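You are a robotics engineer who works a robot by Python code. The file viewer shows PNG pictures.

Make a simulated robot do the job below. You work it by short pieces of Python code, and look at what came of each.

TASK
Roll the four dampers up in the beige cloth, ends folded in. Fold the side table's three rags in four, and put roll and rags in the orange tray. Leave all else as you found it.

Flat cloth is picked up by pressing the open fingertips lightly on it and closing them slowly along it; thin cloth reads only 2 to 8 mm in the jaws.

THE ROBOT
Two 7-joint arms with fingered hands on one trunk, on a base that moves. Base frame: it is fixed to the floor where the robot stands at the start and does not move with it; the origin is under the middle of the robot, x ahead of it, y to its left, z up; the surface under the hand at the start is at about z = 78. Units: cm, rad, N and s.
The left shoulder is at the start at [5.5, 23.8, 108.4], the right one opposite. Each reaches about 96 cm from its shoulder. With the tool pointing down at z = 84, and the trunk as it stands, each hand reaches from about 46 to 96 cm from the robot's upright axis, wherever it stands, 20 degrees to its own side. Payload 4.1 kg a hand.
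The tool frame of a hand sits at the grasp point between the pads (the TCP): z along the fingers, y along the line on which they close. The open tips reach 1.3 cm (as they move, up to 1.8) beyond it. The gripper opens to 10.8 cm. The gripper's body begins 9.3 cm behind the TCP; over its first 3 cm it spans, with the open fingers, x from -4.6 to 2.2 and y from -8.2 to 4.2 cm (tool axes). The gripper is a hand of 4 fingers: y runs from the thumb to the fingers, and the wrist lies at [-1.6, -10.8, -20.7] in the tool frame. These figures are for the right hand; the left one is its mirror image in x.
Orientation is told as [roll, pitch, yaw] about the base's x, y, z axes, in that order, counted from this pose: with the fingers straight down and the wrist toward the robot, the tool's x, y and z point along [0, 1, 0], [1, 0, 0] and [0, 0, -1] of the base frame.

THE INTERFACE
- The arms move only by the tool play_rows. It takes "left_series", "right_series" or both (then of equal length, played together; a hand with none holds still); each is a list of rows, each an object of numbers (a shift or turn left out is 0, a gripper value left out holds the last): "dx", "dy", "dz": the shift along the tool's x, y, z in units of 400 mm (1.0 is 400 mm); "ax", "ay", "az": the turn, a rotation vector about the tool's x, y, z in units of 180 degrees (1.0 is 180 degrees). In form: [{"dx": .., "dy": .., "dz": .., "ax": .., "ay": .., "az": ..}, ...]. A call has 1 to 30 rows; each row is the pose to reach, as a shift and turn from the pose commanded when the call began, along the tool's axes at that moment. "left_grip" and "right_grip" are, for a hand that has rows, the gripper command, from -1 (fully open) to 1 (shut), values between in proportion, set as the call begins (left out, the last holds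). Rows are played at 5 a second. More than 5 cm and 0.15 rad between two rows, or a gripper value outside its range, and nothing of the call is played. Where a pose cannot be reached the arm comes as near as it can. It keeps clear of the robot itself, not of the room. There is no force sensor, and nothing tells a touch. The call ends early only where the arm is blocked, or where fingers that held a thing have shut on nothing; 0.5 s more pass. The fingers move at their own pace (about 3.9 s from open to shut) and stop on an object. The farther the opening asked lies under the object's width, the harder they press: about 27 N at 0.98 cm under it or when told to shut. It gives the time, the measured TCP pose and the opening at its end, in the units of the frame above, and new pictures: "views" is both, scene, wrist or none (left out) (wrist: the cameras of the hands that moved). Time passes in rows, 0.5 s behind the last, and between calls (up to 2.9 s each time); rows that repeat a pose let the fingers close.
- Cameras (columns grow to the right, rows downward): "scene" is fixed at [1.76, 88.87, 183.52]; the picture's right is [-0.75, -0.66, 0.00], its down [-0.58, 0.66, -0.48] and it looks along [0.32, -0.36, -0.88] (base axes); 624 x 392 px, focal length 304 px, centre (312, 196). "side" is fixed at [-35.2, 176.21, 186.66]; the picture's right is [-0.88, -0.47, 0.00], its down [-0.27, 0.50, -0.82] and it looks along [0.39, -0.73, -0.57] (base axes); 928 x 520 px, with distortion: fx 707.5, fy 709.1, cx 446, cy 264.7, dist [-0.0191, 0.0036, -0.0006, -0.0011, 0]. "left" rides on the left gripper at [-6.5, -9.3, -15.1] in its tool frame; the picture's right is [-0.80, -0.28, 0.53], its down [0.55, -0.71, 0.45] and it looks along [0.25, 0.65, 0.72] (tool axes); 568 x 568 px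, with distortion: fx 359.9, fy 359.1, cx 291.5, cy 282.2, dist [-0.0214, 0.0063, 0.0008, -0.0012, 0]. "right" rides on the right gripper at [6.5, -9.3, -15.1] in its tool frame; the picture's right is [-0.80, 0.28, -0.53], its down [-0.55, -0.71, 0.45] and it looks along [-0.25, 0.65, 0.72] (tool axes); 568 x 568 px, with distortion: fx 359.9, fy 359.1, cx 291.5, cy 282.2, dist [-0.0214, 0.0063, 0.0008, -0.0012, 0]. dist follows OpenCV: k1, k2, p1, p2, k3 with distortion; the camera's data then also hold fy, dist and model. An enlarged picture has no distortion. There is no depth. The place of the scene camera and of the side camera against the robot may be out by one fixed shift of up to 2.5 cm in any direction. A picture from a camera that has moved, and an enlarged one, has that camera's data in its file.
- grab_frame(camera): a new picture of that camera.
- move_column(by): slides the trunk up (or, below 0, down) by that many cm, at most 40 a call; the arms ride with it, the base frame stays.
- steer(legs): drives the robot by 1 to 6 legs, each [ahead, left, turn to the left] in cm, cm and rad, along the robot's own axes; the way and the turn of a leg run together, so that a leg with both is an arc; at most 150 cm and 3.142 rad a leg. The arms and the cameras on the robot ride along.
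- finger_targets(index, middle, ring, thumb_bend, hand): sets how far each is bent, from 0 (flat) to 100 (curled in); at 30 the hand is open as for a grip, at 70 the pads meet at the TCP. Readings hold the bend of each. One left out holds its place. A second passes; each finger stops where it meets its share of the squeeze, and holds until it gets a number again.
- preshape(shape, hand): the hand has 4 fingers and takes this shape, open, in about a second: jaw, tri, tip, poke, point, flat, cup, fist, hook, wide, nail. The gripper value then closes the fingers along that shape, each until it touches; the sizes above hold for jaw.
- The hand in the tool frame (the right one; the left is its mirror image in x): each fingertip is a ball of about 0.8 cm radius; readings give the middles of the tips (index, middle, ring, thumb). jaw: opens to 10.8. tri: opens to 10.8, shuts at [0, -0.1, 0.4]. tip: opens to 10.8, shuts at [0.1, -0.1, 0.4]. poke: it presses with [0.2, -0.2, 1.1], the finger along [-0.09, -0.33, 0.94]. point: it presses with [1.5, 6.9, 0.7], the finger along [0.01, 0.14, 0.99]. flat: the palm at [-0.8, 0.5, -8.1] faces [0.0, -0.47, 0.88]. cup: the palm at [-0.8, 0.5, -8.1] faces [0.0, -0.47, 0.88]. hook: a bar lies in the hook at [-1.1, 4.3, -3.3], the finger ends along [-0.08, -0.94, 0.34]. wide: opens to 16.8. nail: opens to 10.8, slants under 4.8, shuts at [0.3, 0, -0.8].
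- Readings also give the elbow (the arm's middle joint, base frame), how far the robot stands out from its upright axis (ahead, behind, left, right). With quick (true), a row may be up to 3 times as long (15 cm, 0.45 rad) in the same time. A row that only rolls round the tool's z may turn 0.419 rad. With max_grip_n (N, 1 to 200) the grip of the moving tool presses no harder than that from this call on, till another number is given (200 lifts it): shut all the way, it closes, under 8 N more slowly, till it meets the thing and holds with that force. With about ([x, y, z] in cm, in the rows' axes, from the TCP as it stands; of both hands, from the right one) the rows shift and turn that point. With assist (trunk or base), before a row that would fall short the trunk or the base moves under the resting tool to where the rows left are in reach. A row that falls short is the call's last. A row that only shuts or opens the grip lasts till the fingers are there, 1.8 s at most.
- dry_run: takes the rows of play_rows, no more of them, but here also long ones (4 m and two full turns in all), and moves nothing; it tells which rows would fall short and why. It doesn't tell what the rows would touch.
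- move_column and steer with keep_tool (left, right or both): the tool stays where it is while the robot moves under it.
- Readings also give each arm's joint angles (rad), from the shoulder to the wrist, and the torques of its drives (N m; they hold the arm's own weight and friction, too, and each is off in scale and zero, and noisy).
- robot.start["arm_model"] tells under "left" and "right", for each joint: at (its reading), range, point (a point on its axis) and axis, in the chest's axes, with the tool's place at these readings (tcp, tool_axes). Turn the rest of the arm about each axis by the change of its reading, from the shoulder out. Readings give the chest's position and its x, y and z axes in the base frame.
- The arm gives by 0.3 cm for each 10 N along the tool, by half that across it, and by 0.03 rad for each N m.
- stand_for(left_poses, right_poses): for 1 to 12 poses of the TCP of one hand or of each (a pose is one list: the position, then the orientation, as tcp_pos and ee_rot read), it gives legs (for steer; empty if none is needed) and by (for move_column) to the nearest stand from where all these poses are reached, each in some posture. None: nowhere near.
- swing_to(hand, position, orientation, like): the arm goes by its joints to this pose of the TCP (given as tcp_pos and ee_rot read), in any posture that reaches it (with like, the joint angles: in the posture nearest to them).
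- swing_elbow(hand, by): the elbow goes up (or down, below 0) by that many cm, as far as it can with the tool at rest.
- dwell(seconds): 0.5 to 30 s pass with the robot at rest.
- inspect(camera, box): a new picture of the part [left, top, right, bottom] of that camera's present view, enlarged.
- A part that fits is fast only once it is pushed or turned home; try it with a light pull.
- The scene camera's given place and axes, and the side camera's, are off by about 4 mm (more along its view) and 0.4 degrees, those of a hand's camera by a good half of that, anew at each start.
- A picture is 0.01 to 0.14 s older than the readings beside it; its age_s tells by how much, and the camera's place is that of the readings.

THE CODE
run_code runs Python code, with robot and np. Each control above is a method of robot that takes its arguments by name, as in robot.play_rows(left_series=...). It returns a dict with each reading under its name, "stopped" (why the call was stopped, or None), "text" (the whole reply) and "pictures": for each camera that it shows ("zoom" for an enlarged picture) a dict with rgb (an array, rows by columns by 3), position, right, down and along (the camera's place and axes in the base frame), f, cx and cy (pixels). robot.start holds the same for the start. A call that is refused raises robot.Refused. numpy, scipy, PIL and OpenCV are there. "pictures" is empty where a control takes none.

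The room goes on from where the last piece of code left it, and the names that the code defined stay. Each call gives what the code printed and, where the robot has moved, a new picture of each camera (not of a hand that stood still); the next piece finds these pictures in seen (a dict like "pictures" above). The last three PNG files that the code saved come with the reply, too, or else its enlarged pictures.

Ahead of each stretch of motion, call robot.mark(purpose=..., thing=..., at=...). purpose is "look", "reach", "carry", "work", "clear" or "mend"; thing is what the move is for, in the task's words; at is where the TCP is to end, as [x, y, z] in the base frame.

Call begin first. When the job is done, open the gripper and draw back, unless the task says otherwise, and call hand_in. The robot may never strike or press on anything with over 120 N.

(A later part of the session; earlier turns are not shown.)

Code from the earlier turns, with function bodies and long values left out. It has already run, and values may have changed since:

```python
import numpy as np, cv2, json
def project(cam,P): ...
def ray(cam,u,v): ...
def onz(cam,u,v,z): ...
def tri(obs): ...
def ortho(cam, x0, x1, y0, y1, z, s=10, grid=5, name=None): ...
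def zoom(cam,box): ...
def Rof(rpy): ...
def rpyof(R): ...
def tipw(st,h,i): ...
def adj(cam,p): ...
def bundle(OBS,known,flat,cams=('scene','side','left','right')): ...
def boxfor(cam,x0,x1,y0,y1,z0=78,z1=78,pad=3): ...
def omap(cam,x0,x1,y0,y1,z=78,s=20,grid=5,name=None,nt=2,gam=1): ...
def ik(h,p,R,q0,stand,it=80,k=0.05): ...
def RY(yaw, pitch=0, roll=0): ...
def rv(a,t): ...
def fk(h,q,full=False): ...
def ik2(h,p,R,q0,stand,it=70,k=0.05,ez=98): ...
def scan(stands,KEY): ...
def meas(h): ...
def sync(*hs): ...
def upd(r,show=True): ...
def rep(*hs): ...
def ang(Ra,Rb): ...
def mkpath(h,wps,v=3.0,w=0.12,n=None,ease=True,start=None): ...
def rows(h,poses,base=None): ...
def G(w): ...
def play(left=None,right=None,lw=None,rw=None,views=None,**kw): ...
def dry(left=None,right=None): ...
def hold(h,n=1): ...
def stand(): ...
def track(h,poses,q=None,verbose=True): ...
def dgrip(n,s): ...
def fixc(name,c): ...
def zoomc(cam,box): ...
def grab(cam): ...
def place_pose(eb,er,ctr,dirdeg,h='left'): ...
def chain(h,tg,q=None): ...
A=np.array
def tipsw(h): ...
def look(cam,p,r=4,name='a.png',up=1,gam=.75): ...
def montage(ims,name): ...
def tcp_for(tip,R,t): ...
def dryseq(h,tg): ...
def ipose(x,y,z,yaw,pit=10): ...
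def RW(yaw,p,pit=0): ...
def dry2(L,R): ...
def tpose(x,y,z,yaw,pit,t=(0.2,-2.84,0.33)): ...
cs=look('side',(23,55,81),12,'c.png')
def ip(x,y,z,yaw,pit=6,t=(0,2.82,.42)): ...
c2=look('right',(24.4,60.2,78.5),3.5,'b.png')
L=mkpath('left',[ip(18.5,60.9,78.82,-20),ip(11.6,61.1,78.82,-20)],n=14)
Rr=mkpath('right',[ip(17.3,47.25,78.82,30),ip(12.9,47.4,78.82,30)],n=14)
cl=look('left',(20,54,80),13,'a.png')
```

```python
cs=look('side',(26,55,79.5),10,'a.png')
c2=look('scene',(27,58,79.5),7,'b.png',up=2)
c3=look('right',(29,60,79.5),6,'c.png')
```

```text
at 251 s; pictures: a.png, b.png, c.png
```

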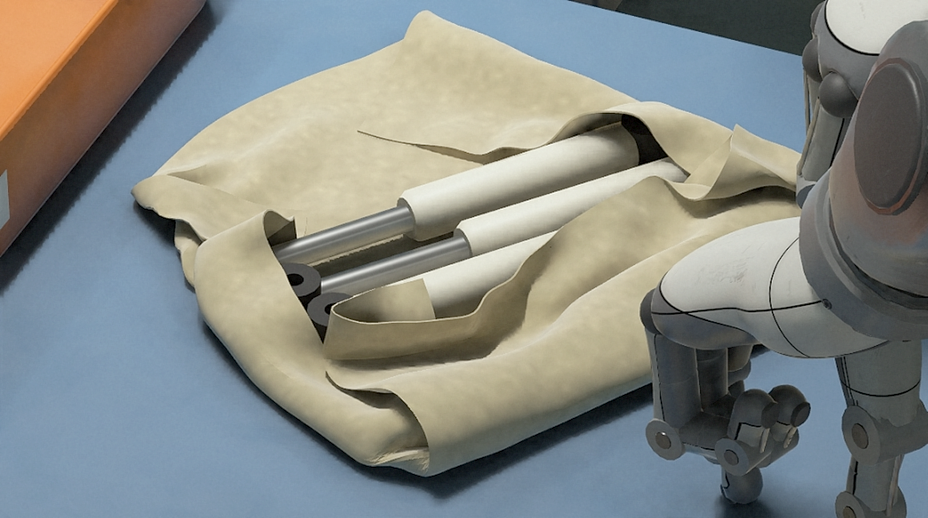

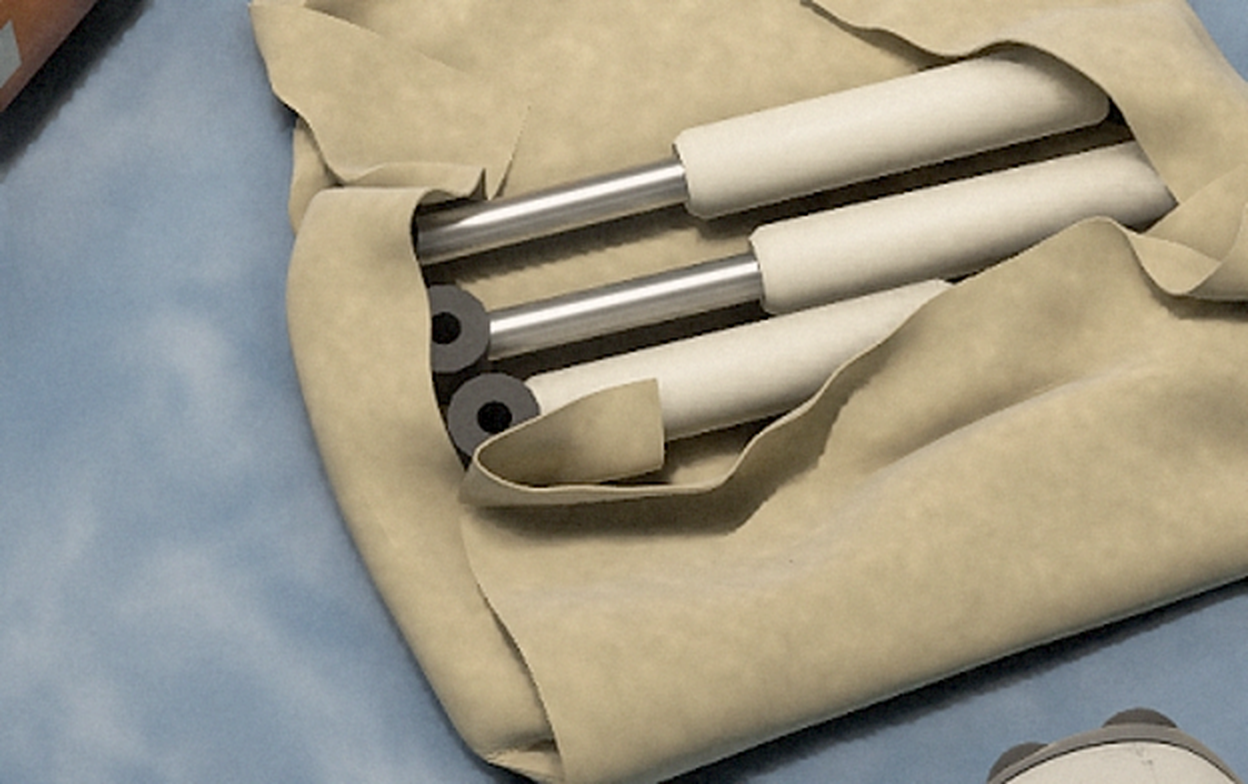

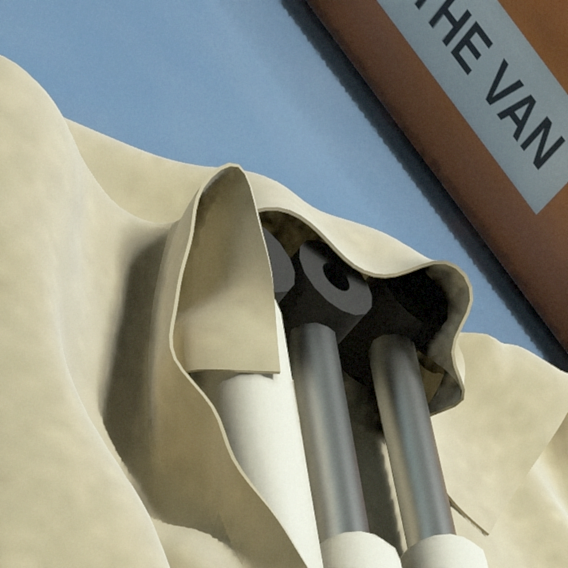

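```python
robot.mark(purpose='mend',thing='beige cloth: swing the parcel square by its near fold',at=list(ip(14.7,60.2,78.75,-20,3)[0]))
L=mkpath('left',[ip(13,61.1,82,-20,5),ip(19.5,61,84,-20,3),ip(21.3,61,82.5,-20,3),ip(21.3,61,78.75,-20,3)],v=1.8)
r=play(L)
c1=look('left',(21.3,61,78.5),5,'a.png');c2=look('right',(21.3,61,78.5),5,'b.png');rep('left')
```

```text
left [18.69 61.93 79.55] cmd [18.67 61.96 79.32] rpy [  0.     2.92 -20.11] w 3.98 elb [-20.5, 82.0, 104.2] 
   tips [[-0.06, 2.63, 0.42], [0.87, -0.33, -5.09], [2.71, -0.66, -5.97], [0.23, -2.84, 0.33]] 
   q [0.812, 0.719, -1.255, 1.95, 0.71, -0.93, 0.483] tq [15.81, 5.3, 5.36, 3.49, -0.76, 0.17, 0.0]
at 254 s; pictures: scene, left, side, a.png, b.png
```

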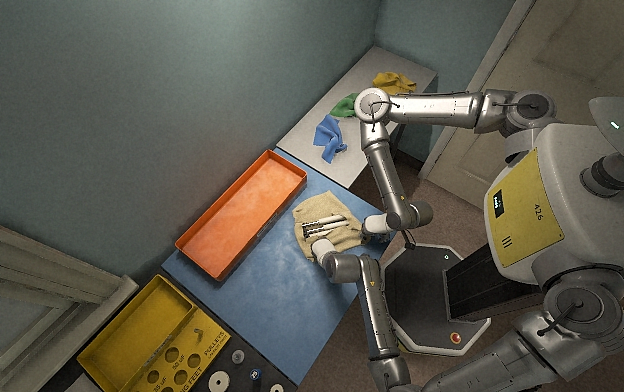

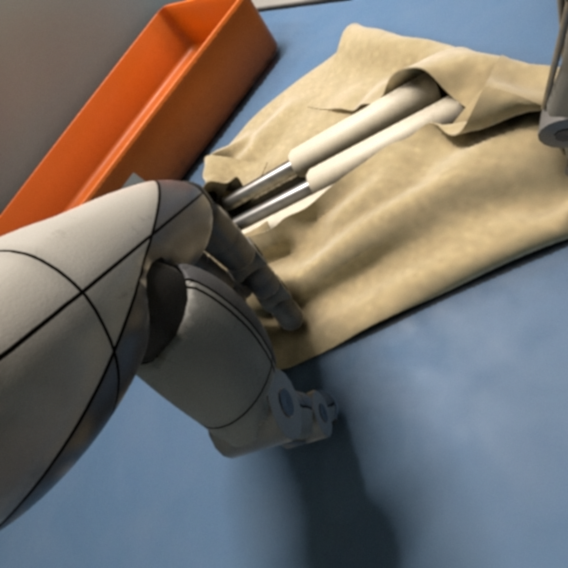

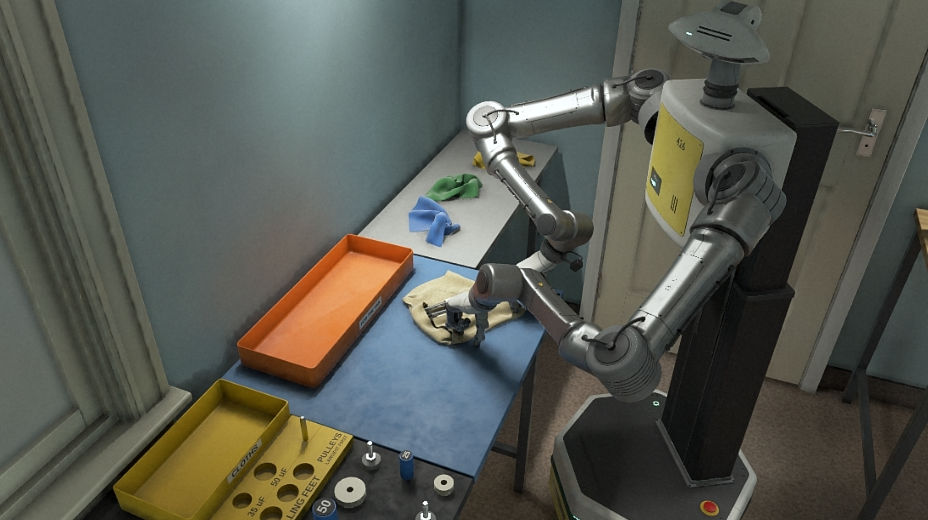

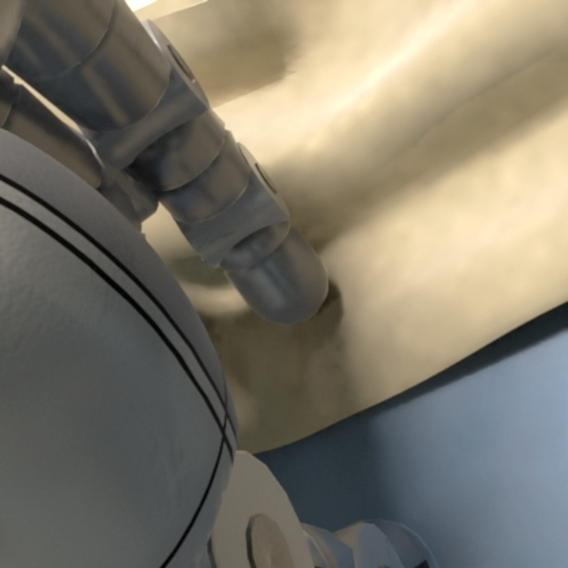

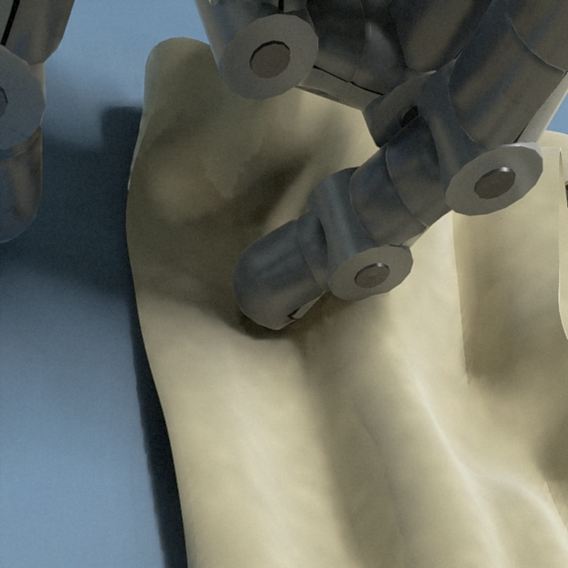

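```python
N=12;s=np.arange(1,N+1)/N;s=s*s*(3-2*s)
L=[];Rr=[]
for u in s:
    P=A([12.9,47.4])+u*A([-.3,-3.0]);a=np.radians(31.7-24*u)
    Q=P+16.0*A([np.sin(a),np.cos(a)])
    L.append(ip(*Q,78.75,-20,3));Rr.append(ip(*P,78.78,30))
r=play(L,Rr)
rep('left');rep('right')
cl=look('left',(22,53,80),13,'a.png');cs=look('side',(24,54,80),11,'b.png')
omap('scene',6,46,38,70,79.5,22,5,'c.png')
```

```text
left [12.2  61.21 79.55] cmd [12.12 61.21 79.32] rpy [  0.     2.69 -20.23] w 3.95 elb [-25.9, 83.2, 103.8] 
   tips [[0.05, 2.75, 0.48], [0.87, -0.33, -5.09], [2.71, -0.66, -5.97], [0.23, -2.84, 0.33]] 
   q [0.712, 0.827, -1.265, 2.131, 0.599, -0.951, 0.55] tq [13.77, 6.83, 4.0, 4.16, -0.27, -0.3, -0.01]
right [10.21 43.15 79.67] cmd [10.21 43.02 79.49] rpy [ 0.11  5.21 30.08] w 3.8 elb [31.5, 25.3, 114.7] 
   tips [[0.03, 2.64, 0.46], [-0.88, -0.39, -5.07], [-2.65, -0.68, -5.99], [-0.23, -2.77, 0.32]] 
   q [1.264, 0.55, -1.744, 2.234, -2.559, 1.604, -0.958] tq [13.45, 5.37, 3.62, 3.87, 1.7, -0.13, -0.4]
at 257 s; pictures: scene, right, left, side, a.png, b.png, c.png
```

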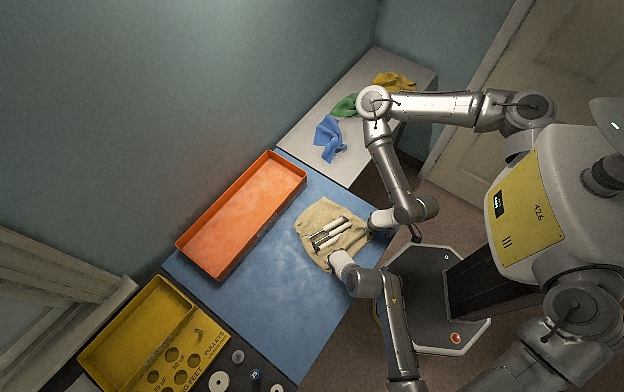

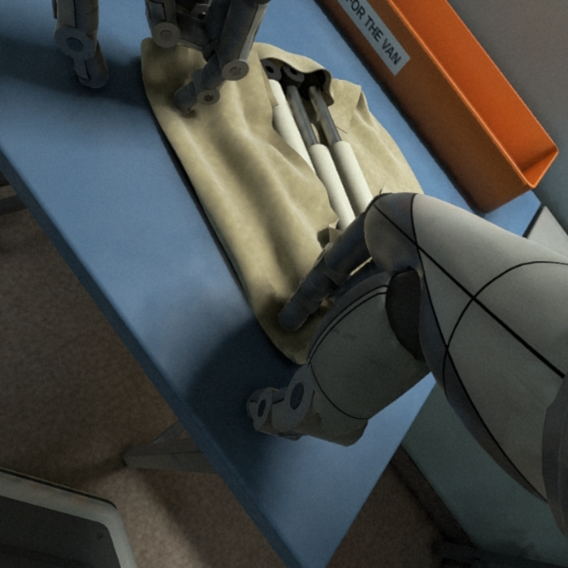

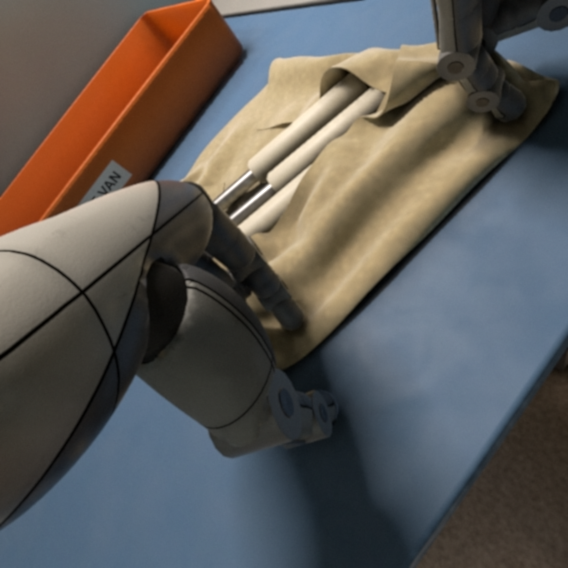

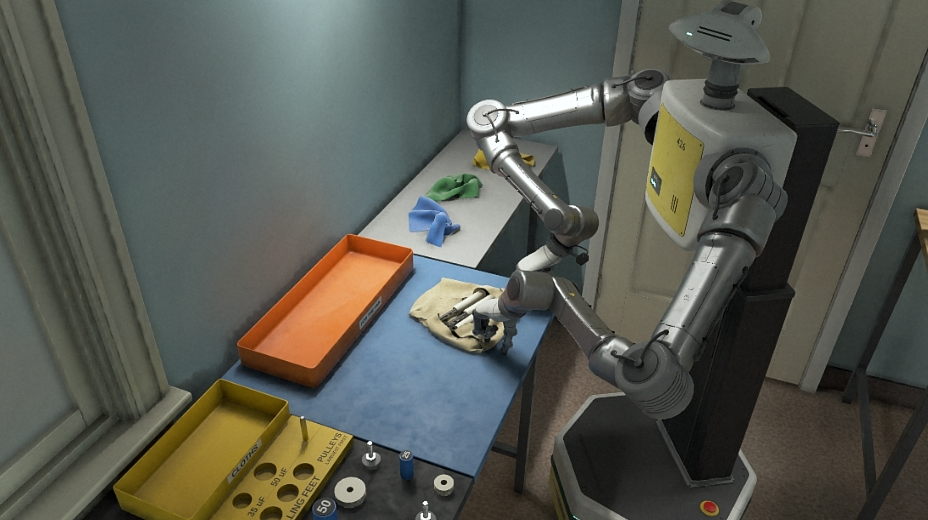

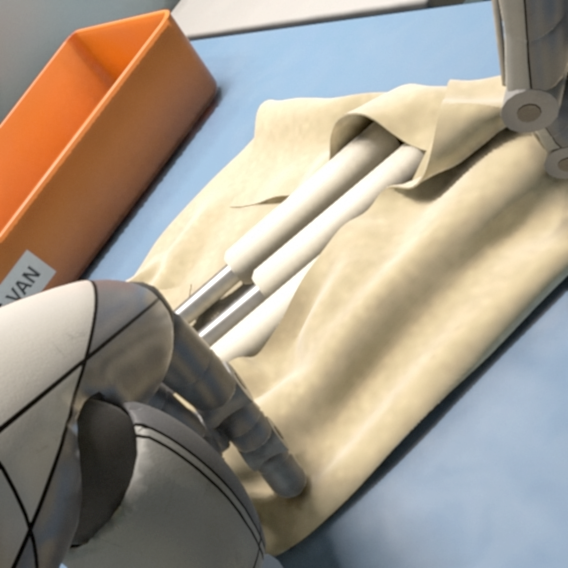

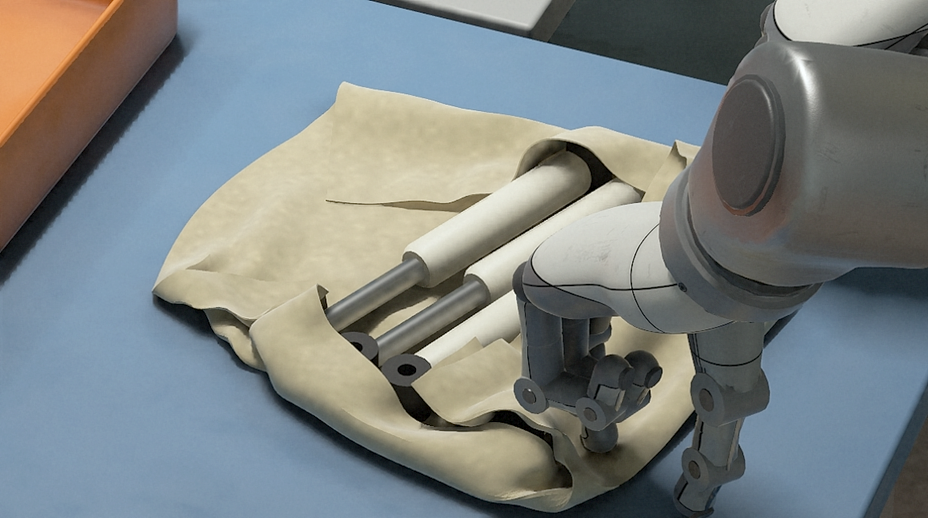

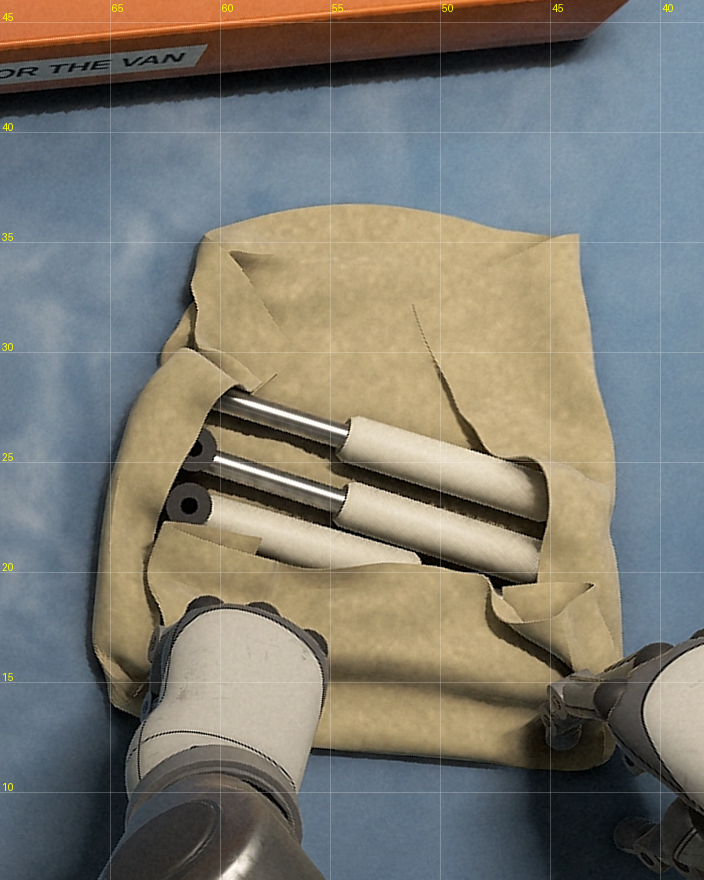

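```python
def ip2(x,y,z,yaw,pit,roll,t=(0,2.7,.45)):
    R=RY(yaw,pit,roll);return tcp_for((x,y,z),R,t),R
for yaw in (70,85):
    Rr=mkpath('right',[ip(13,44,82,32),ip2(24,44,87,55,6,5),ip2(33.5,51.5,84,yaw,6,10),ip2(34.2,52.3,78.75,yaw,6,10)],v=3)
    print(yaw,robot.dry_run(right_series=rows('right',Rr))['text'][:300])
cs=look('side',(24,54,80),11,None);csc=look('scene',(24,54,80),11,None)
ortho(cs,8,40,38,70,79.1,28,2,'a.png');ortho(csc,8,40,38,70,79.1,28,2,'b.png')
```

```text
70 every row is in reach
right fingertips at the last pose, as now bent (base frame): [[34.3, 52.1, 78.6], [35.1, 49.1, 84.2], [36.9, 48.2, 84.8], [32.6, 46.9, 79.3]]
85 every row is in reach
right fingertips at the last pose, as now bent (base frame): [[34.3, 52.1, 78.6], [35.9, 49.4, 84.2], [37.8, 49.0, 84.8], [34.0, 46.7, 79.3]]
at 257 s; pictures: scene, side, a.png, b.png
```

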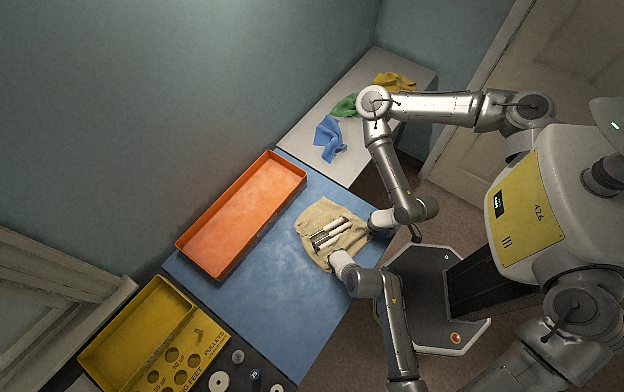

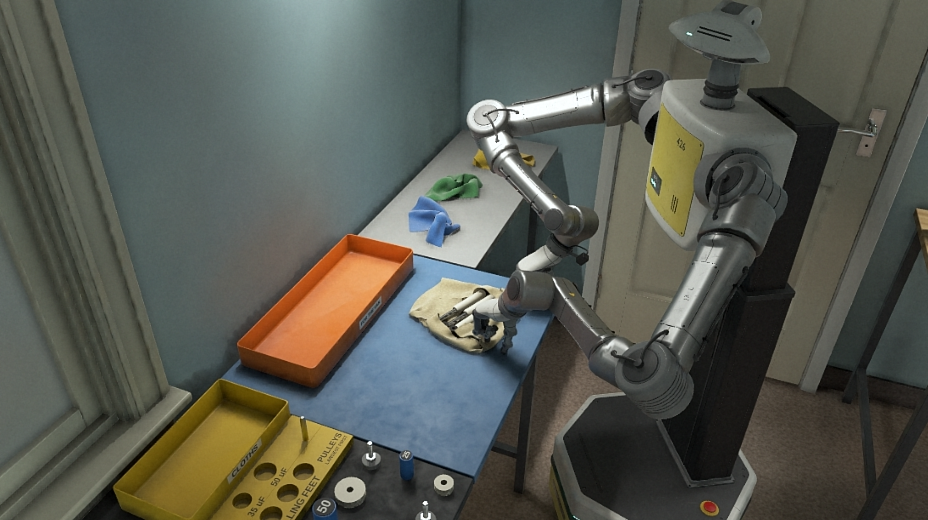

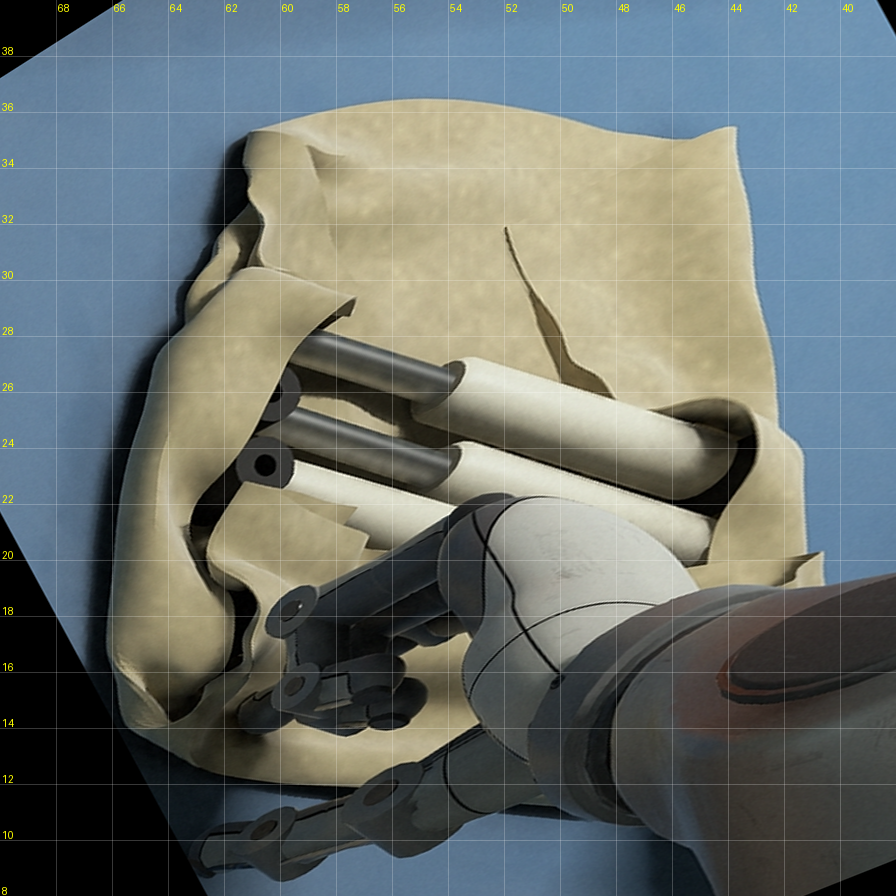

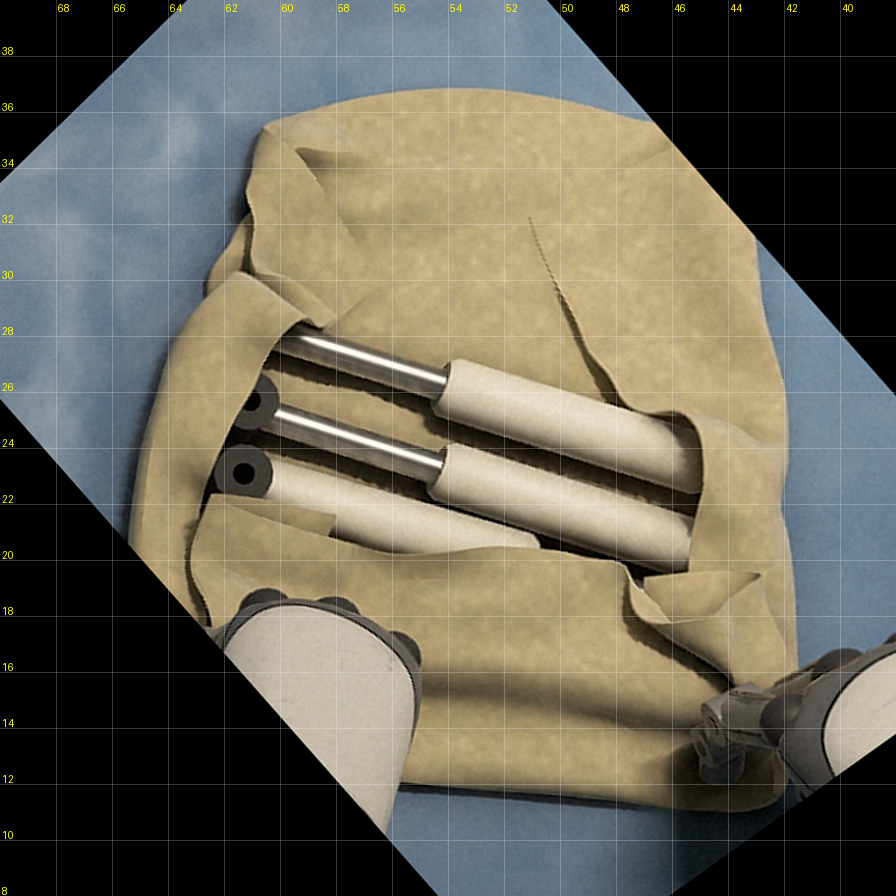

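```python
robot.mark(purpose='mend',thing='dampers: pin the tail and line the row up again',at=[22.9,50.9,81.3])
Rr=mkpath('right',[ip(13,44,82,32),ip2(24,44,87,55,6,5),ip2(33.5,51.5,84,85,6,10),ip2(34.3,52.4,80,85,6,10),ip2(34.3,52.4,78.72,85,6,10)],v=3)
def fj(x,y,z,yaw=0,pit=15,roll=0,t=(-.9,6.1,.4)):
    R=RY(yaw,pit,roll);return tcp_for((x,y,z),R,t),R
L=mkpath('left',[ip(14.9,60.2,83,-20,3),(A([18,57,86.5]),RY(-10,10))],n=len(Rr)//2)
r=play(L,Rr)
upd(robot.preshape(shape='jaw',hand='left'))
L=mkpath('left',[fj(28.3,50.5,84),fj(28.7,49.9,81.5),fj(28.7,49.9,79.35)],v=2)
r=play(L)
rep('left');rep('right');print(tipsw('left'))
cl=look('left',(25,51,80),9,'a.png');cs=look('side',(24,54,80),11,'b.png');cr=look('right',(25,54,80),9,'c.png')
```

```text
left [22.85 50.75 81.28] cmd [22.91 50.8  81.32] rpy [ 0.   15.07 -0.11] w 10.78 elb [-8.7, 74.2, 103.0] 
   tips [[-0.83, 6.13, 0.3], [0.99, 6.07, 0.4], [2.83, 6.17, -0.02], [0.75, -6.13, 0.14]] 
   q [0.955, 0.377, -1.3, 1.841, 0.679, -1.382, 0.988] tq [19.41, 2.04, 6.86, 5.44, -1.8, 0.56, 0.02]
right [34.21 49.7  79.57] cmd [34.15 49.76 79.44] rpy [10.03  5.21 85.08] w 3.9 elb [30.8, 28.9, 131.4] 
   tips [[0.07, 2.82, 0.44], [-0.88, -0.39, -5.07], [-2.65, -0.68, -5.99], [-0.23, -2.77, 0.32]] 
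   q [1.745, 0.564, -2.52, 1.421, -2.419, -0.29, -1.637] tq [21.59, 6.91, 3.18, -1.38, 0.02, 0.19, -0.38]
[array([28.69, 49.91, 79.4 ]), array([16.9 , 51.51, 82.74])]
at 263 s; pictures: scene, right, left, side, a.png, b.png, c.png
```

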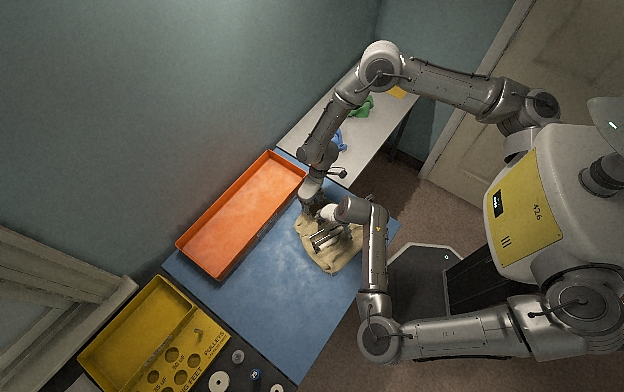

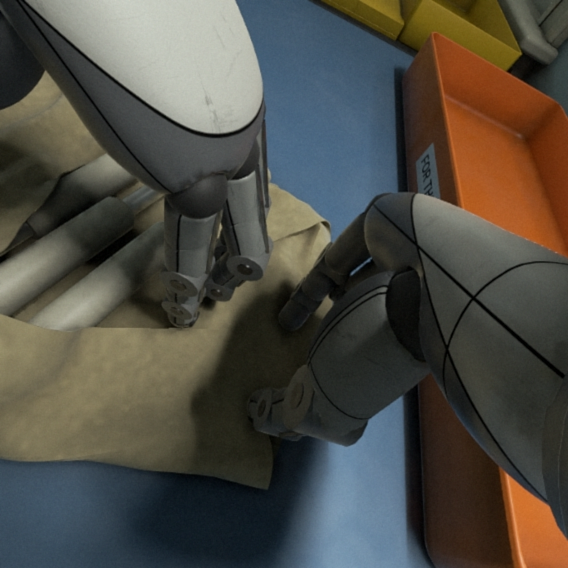

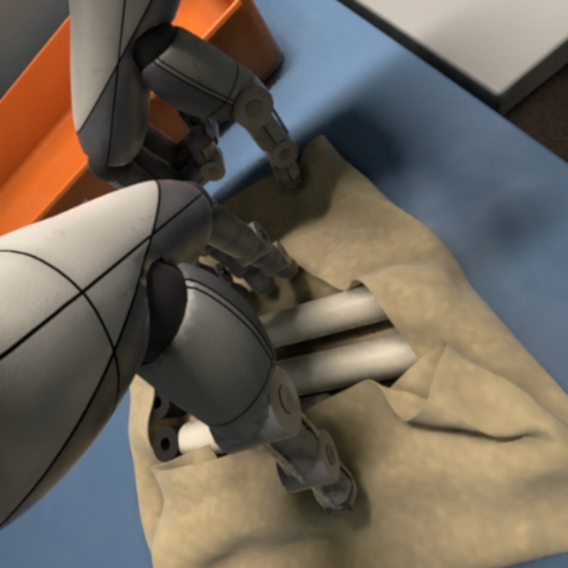

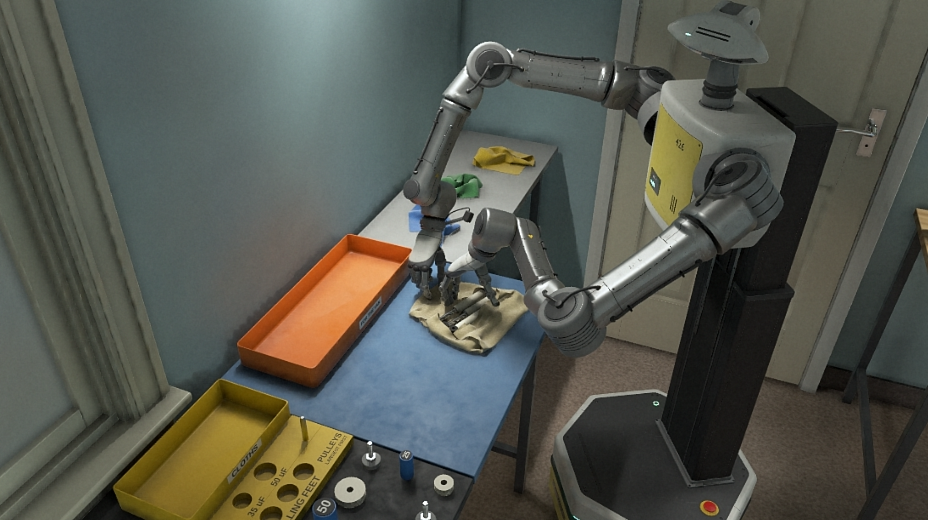

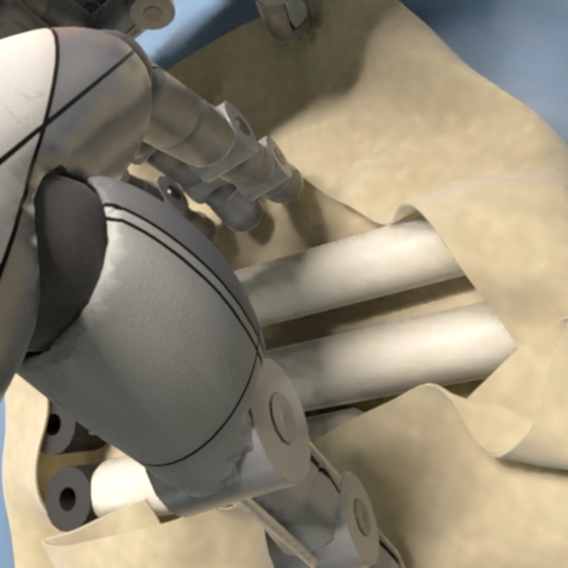

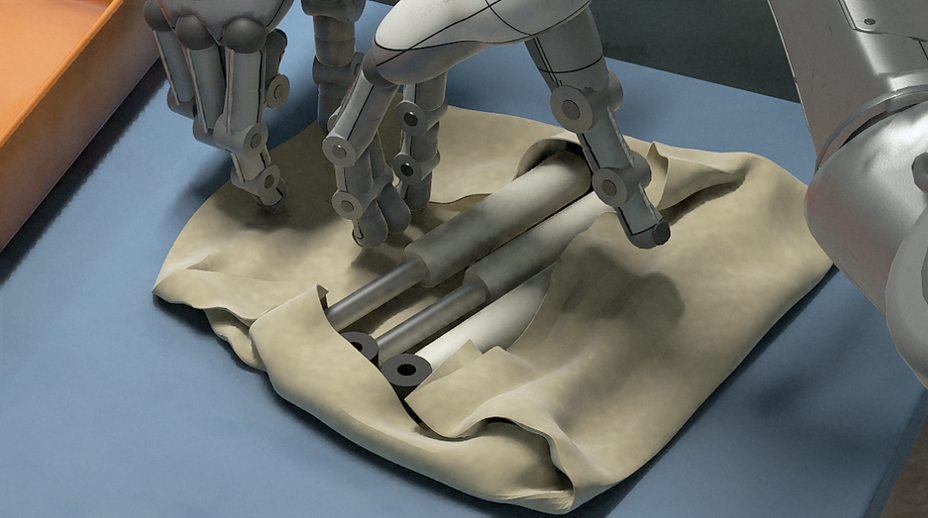

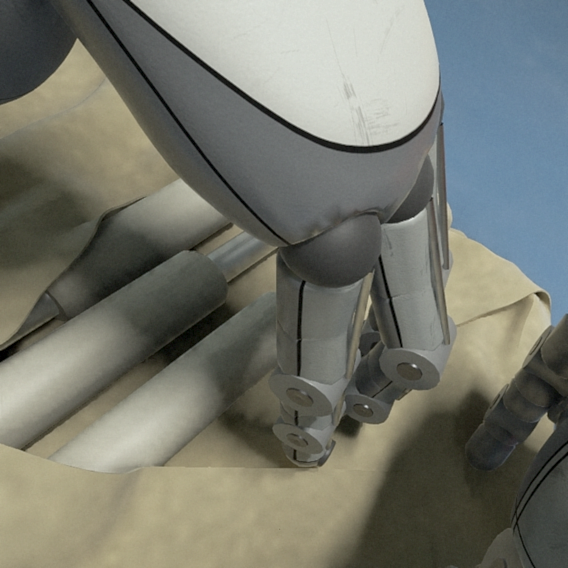

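```python
L=mkpath('left',[fj(24.5,50.0,79.35)],v=.7)
r=play(L)
cl=look('left',(22,51,80),10,'a.png');cs=look('side',(23,54,80),11,'b.png');csc=look('scene',(24,54,80),12,None)
ortho(csc,8,40,38,70,79.1,28,2,'c.png')
```

```text
at 265 s; pictures: scene, left, side, a.png, b.png, c.png
```

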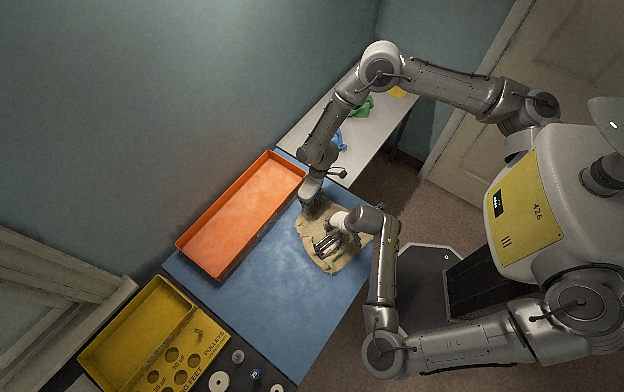

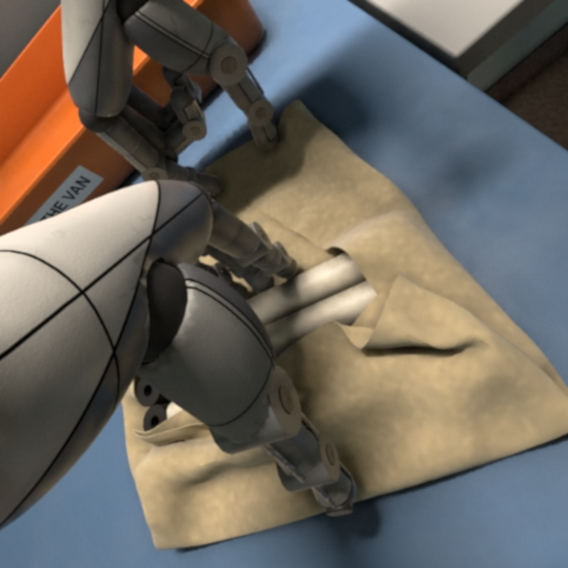

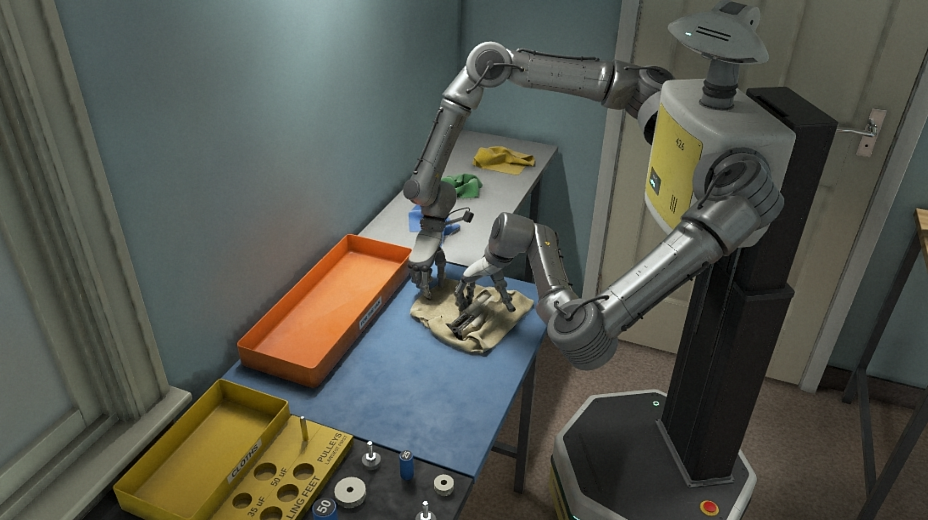

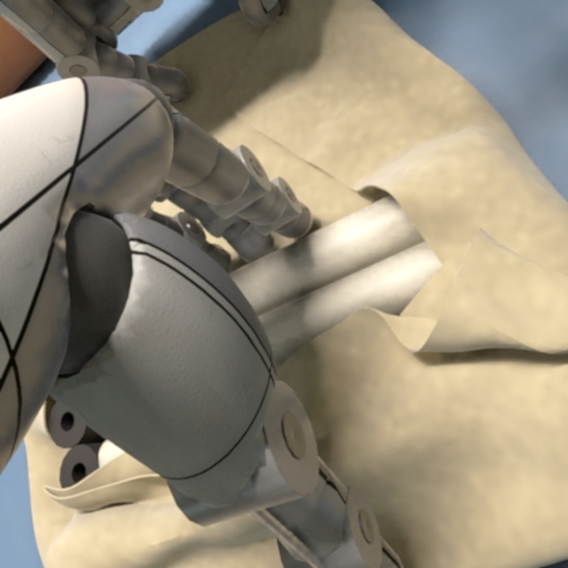

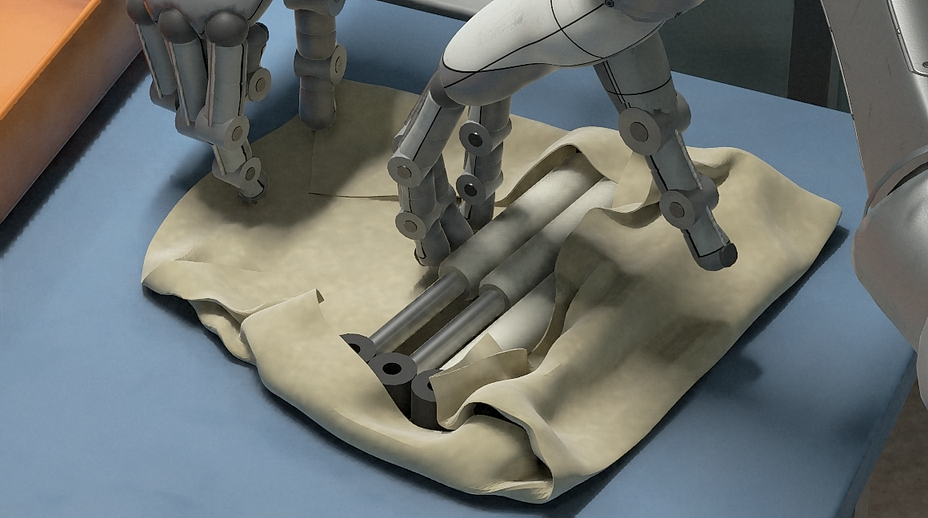

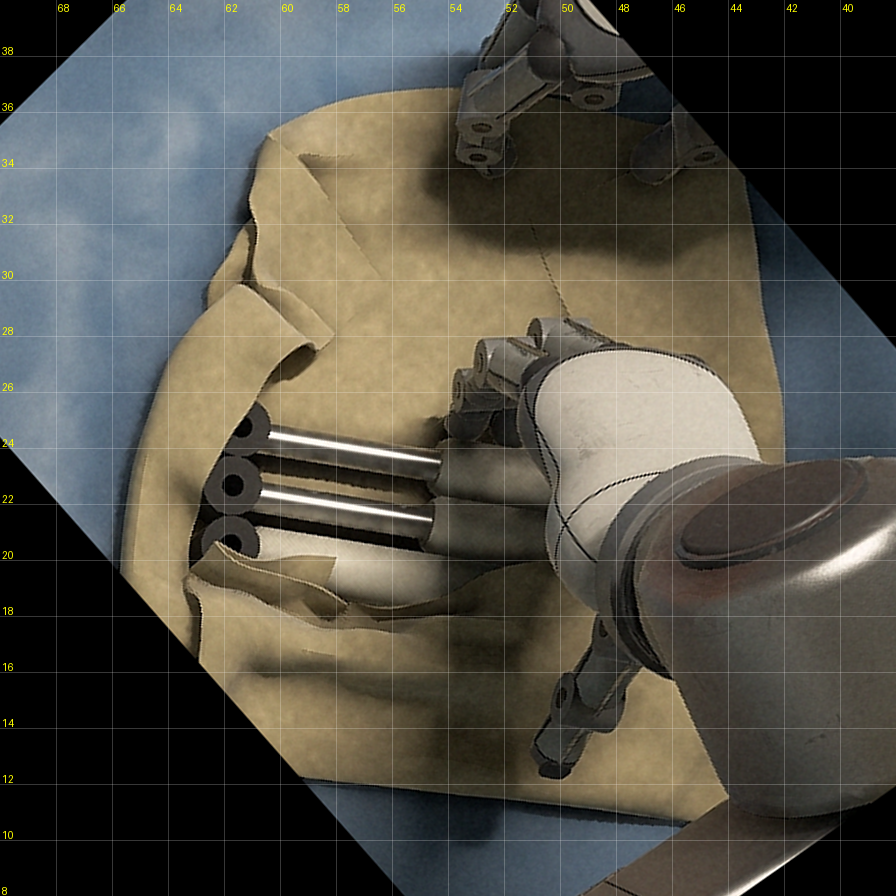

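```python
L=mkpath('left',[fj(22.6,50.3,79.35,8)],n=6)
r=play(L)
cl=look('left',(20,51,80),10,'a.png');cs=look('side',(21,54,80),11,'b.png');csc=look('scene',(24,54,80),13,None)
ortho(csc,8,40,38,70,79.1,28,2,'c.png')
```

```text
at 267 s; pictures: scene, left, side, a.png, b.png, c.png
```

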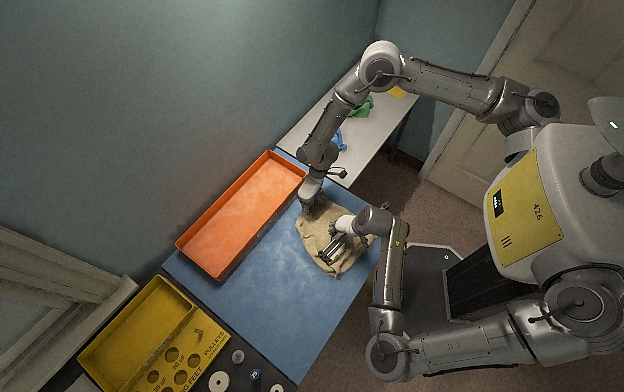

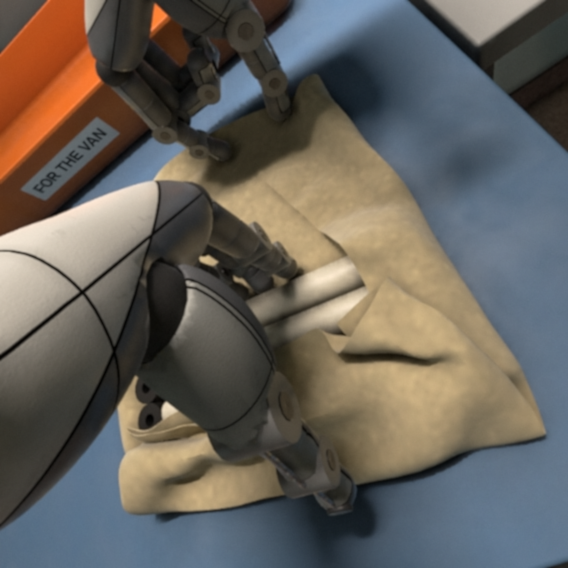

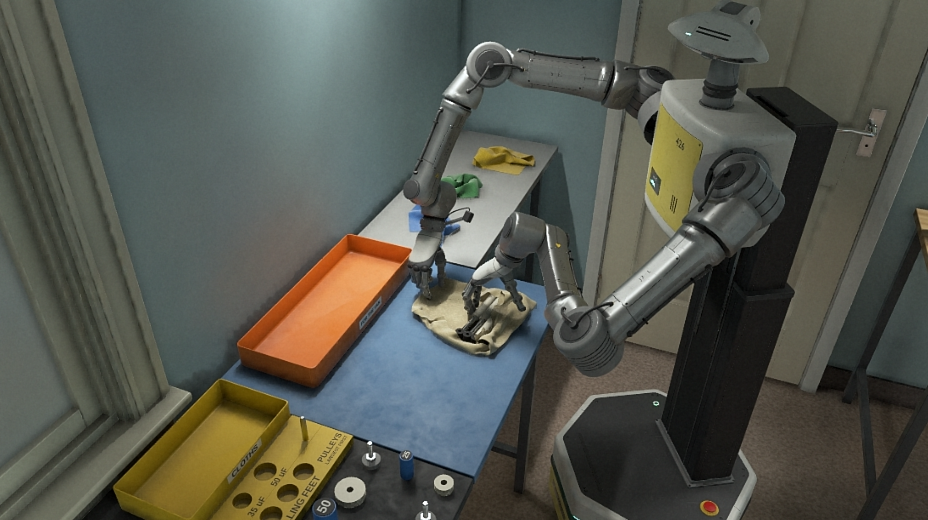

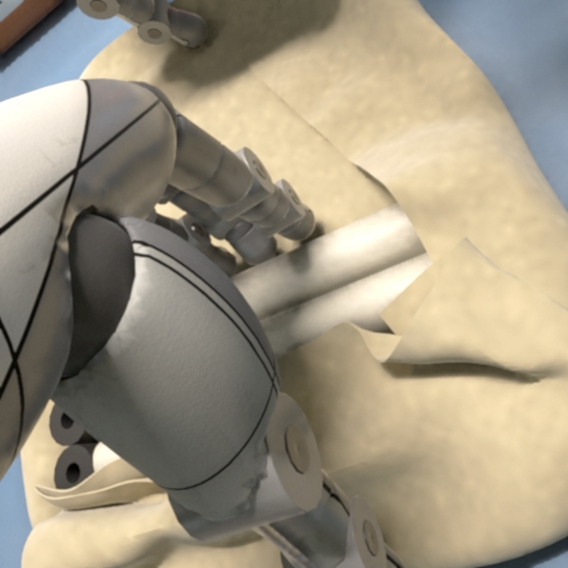

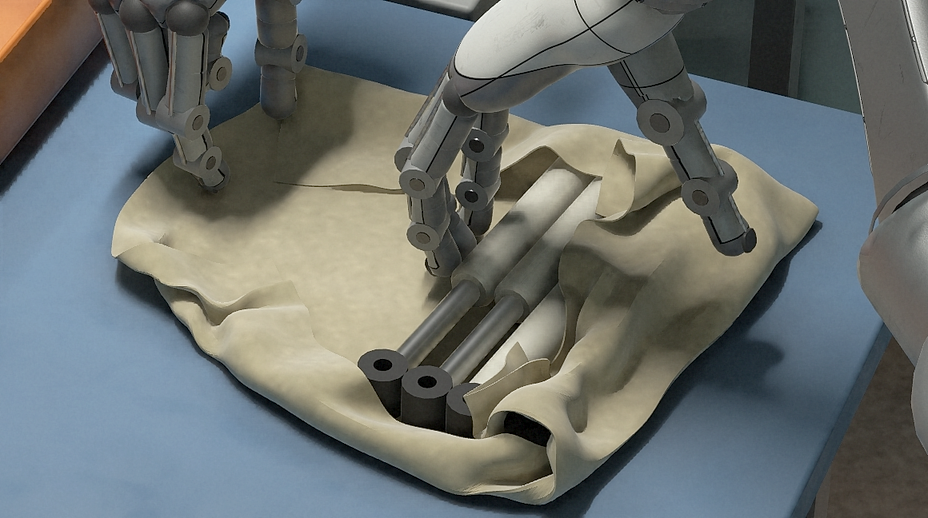

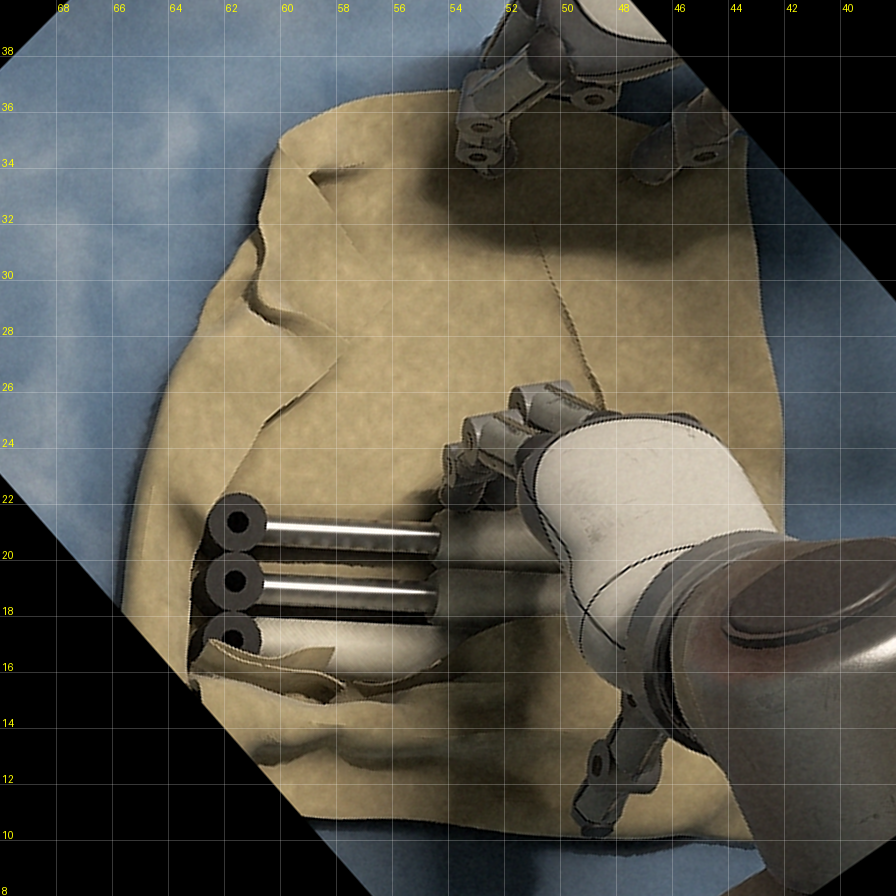

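```python
for yaw in (-90,-75,-60):
    print(yaw,dryseq('left',[((18,53,87),0,10,0),((22,62,86),yaw/2,5,0),((24,63,83),yaw,0,0),((24,62,79),yaw,0,0),((18,65,80),yaw,0,0),((18,59,82),yaw,0,0)]))
cr=look('right',(24,62,79),7,'a.png')
cs=look('side',(20,63,79),4.5,'b.png')
cl=look('left',(17,62,79.5),4,'c.png')
```

```text
-90 every row is in reach
-75 every row is in reach
-60 every row is in reach
at 267 s; pictures: scene, side, a.png, b.png, c.png
```

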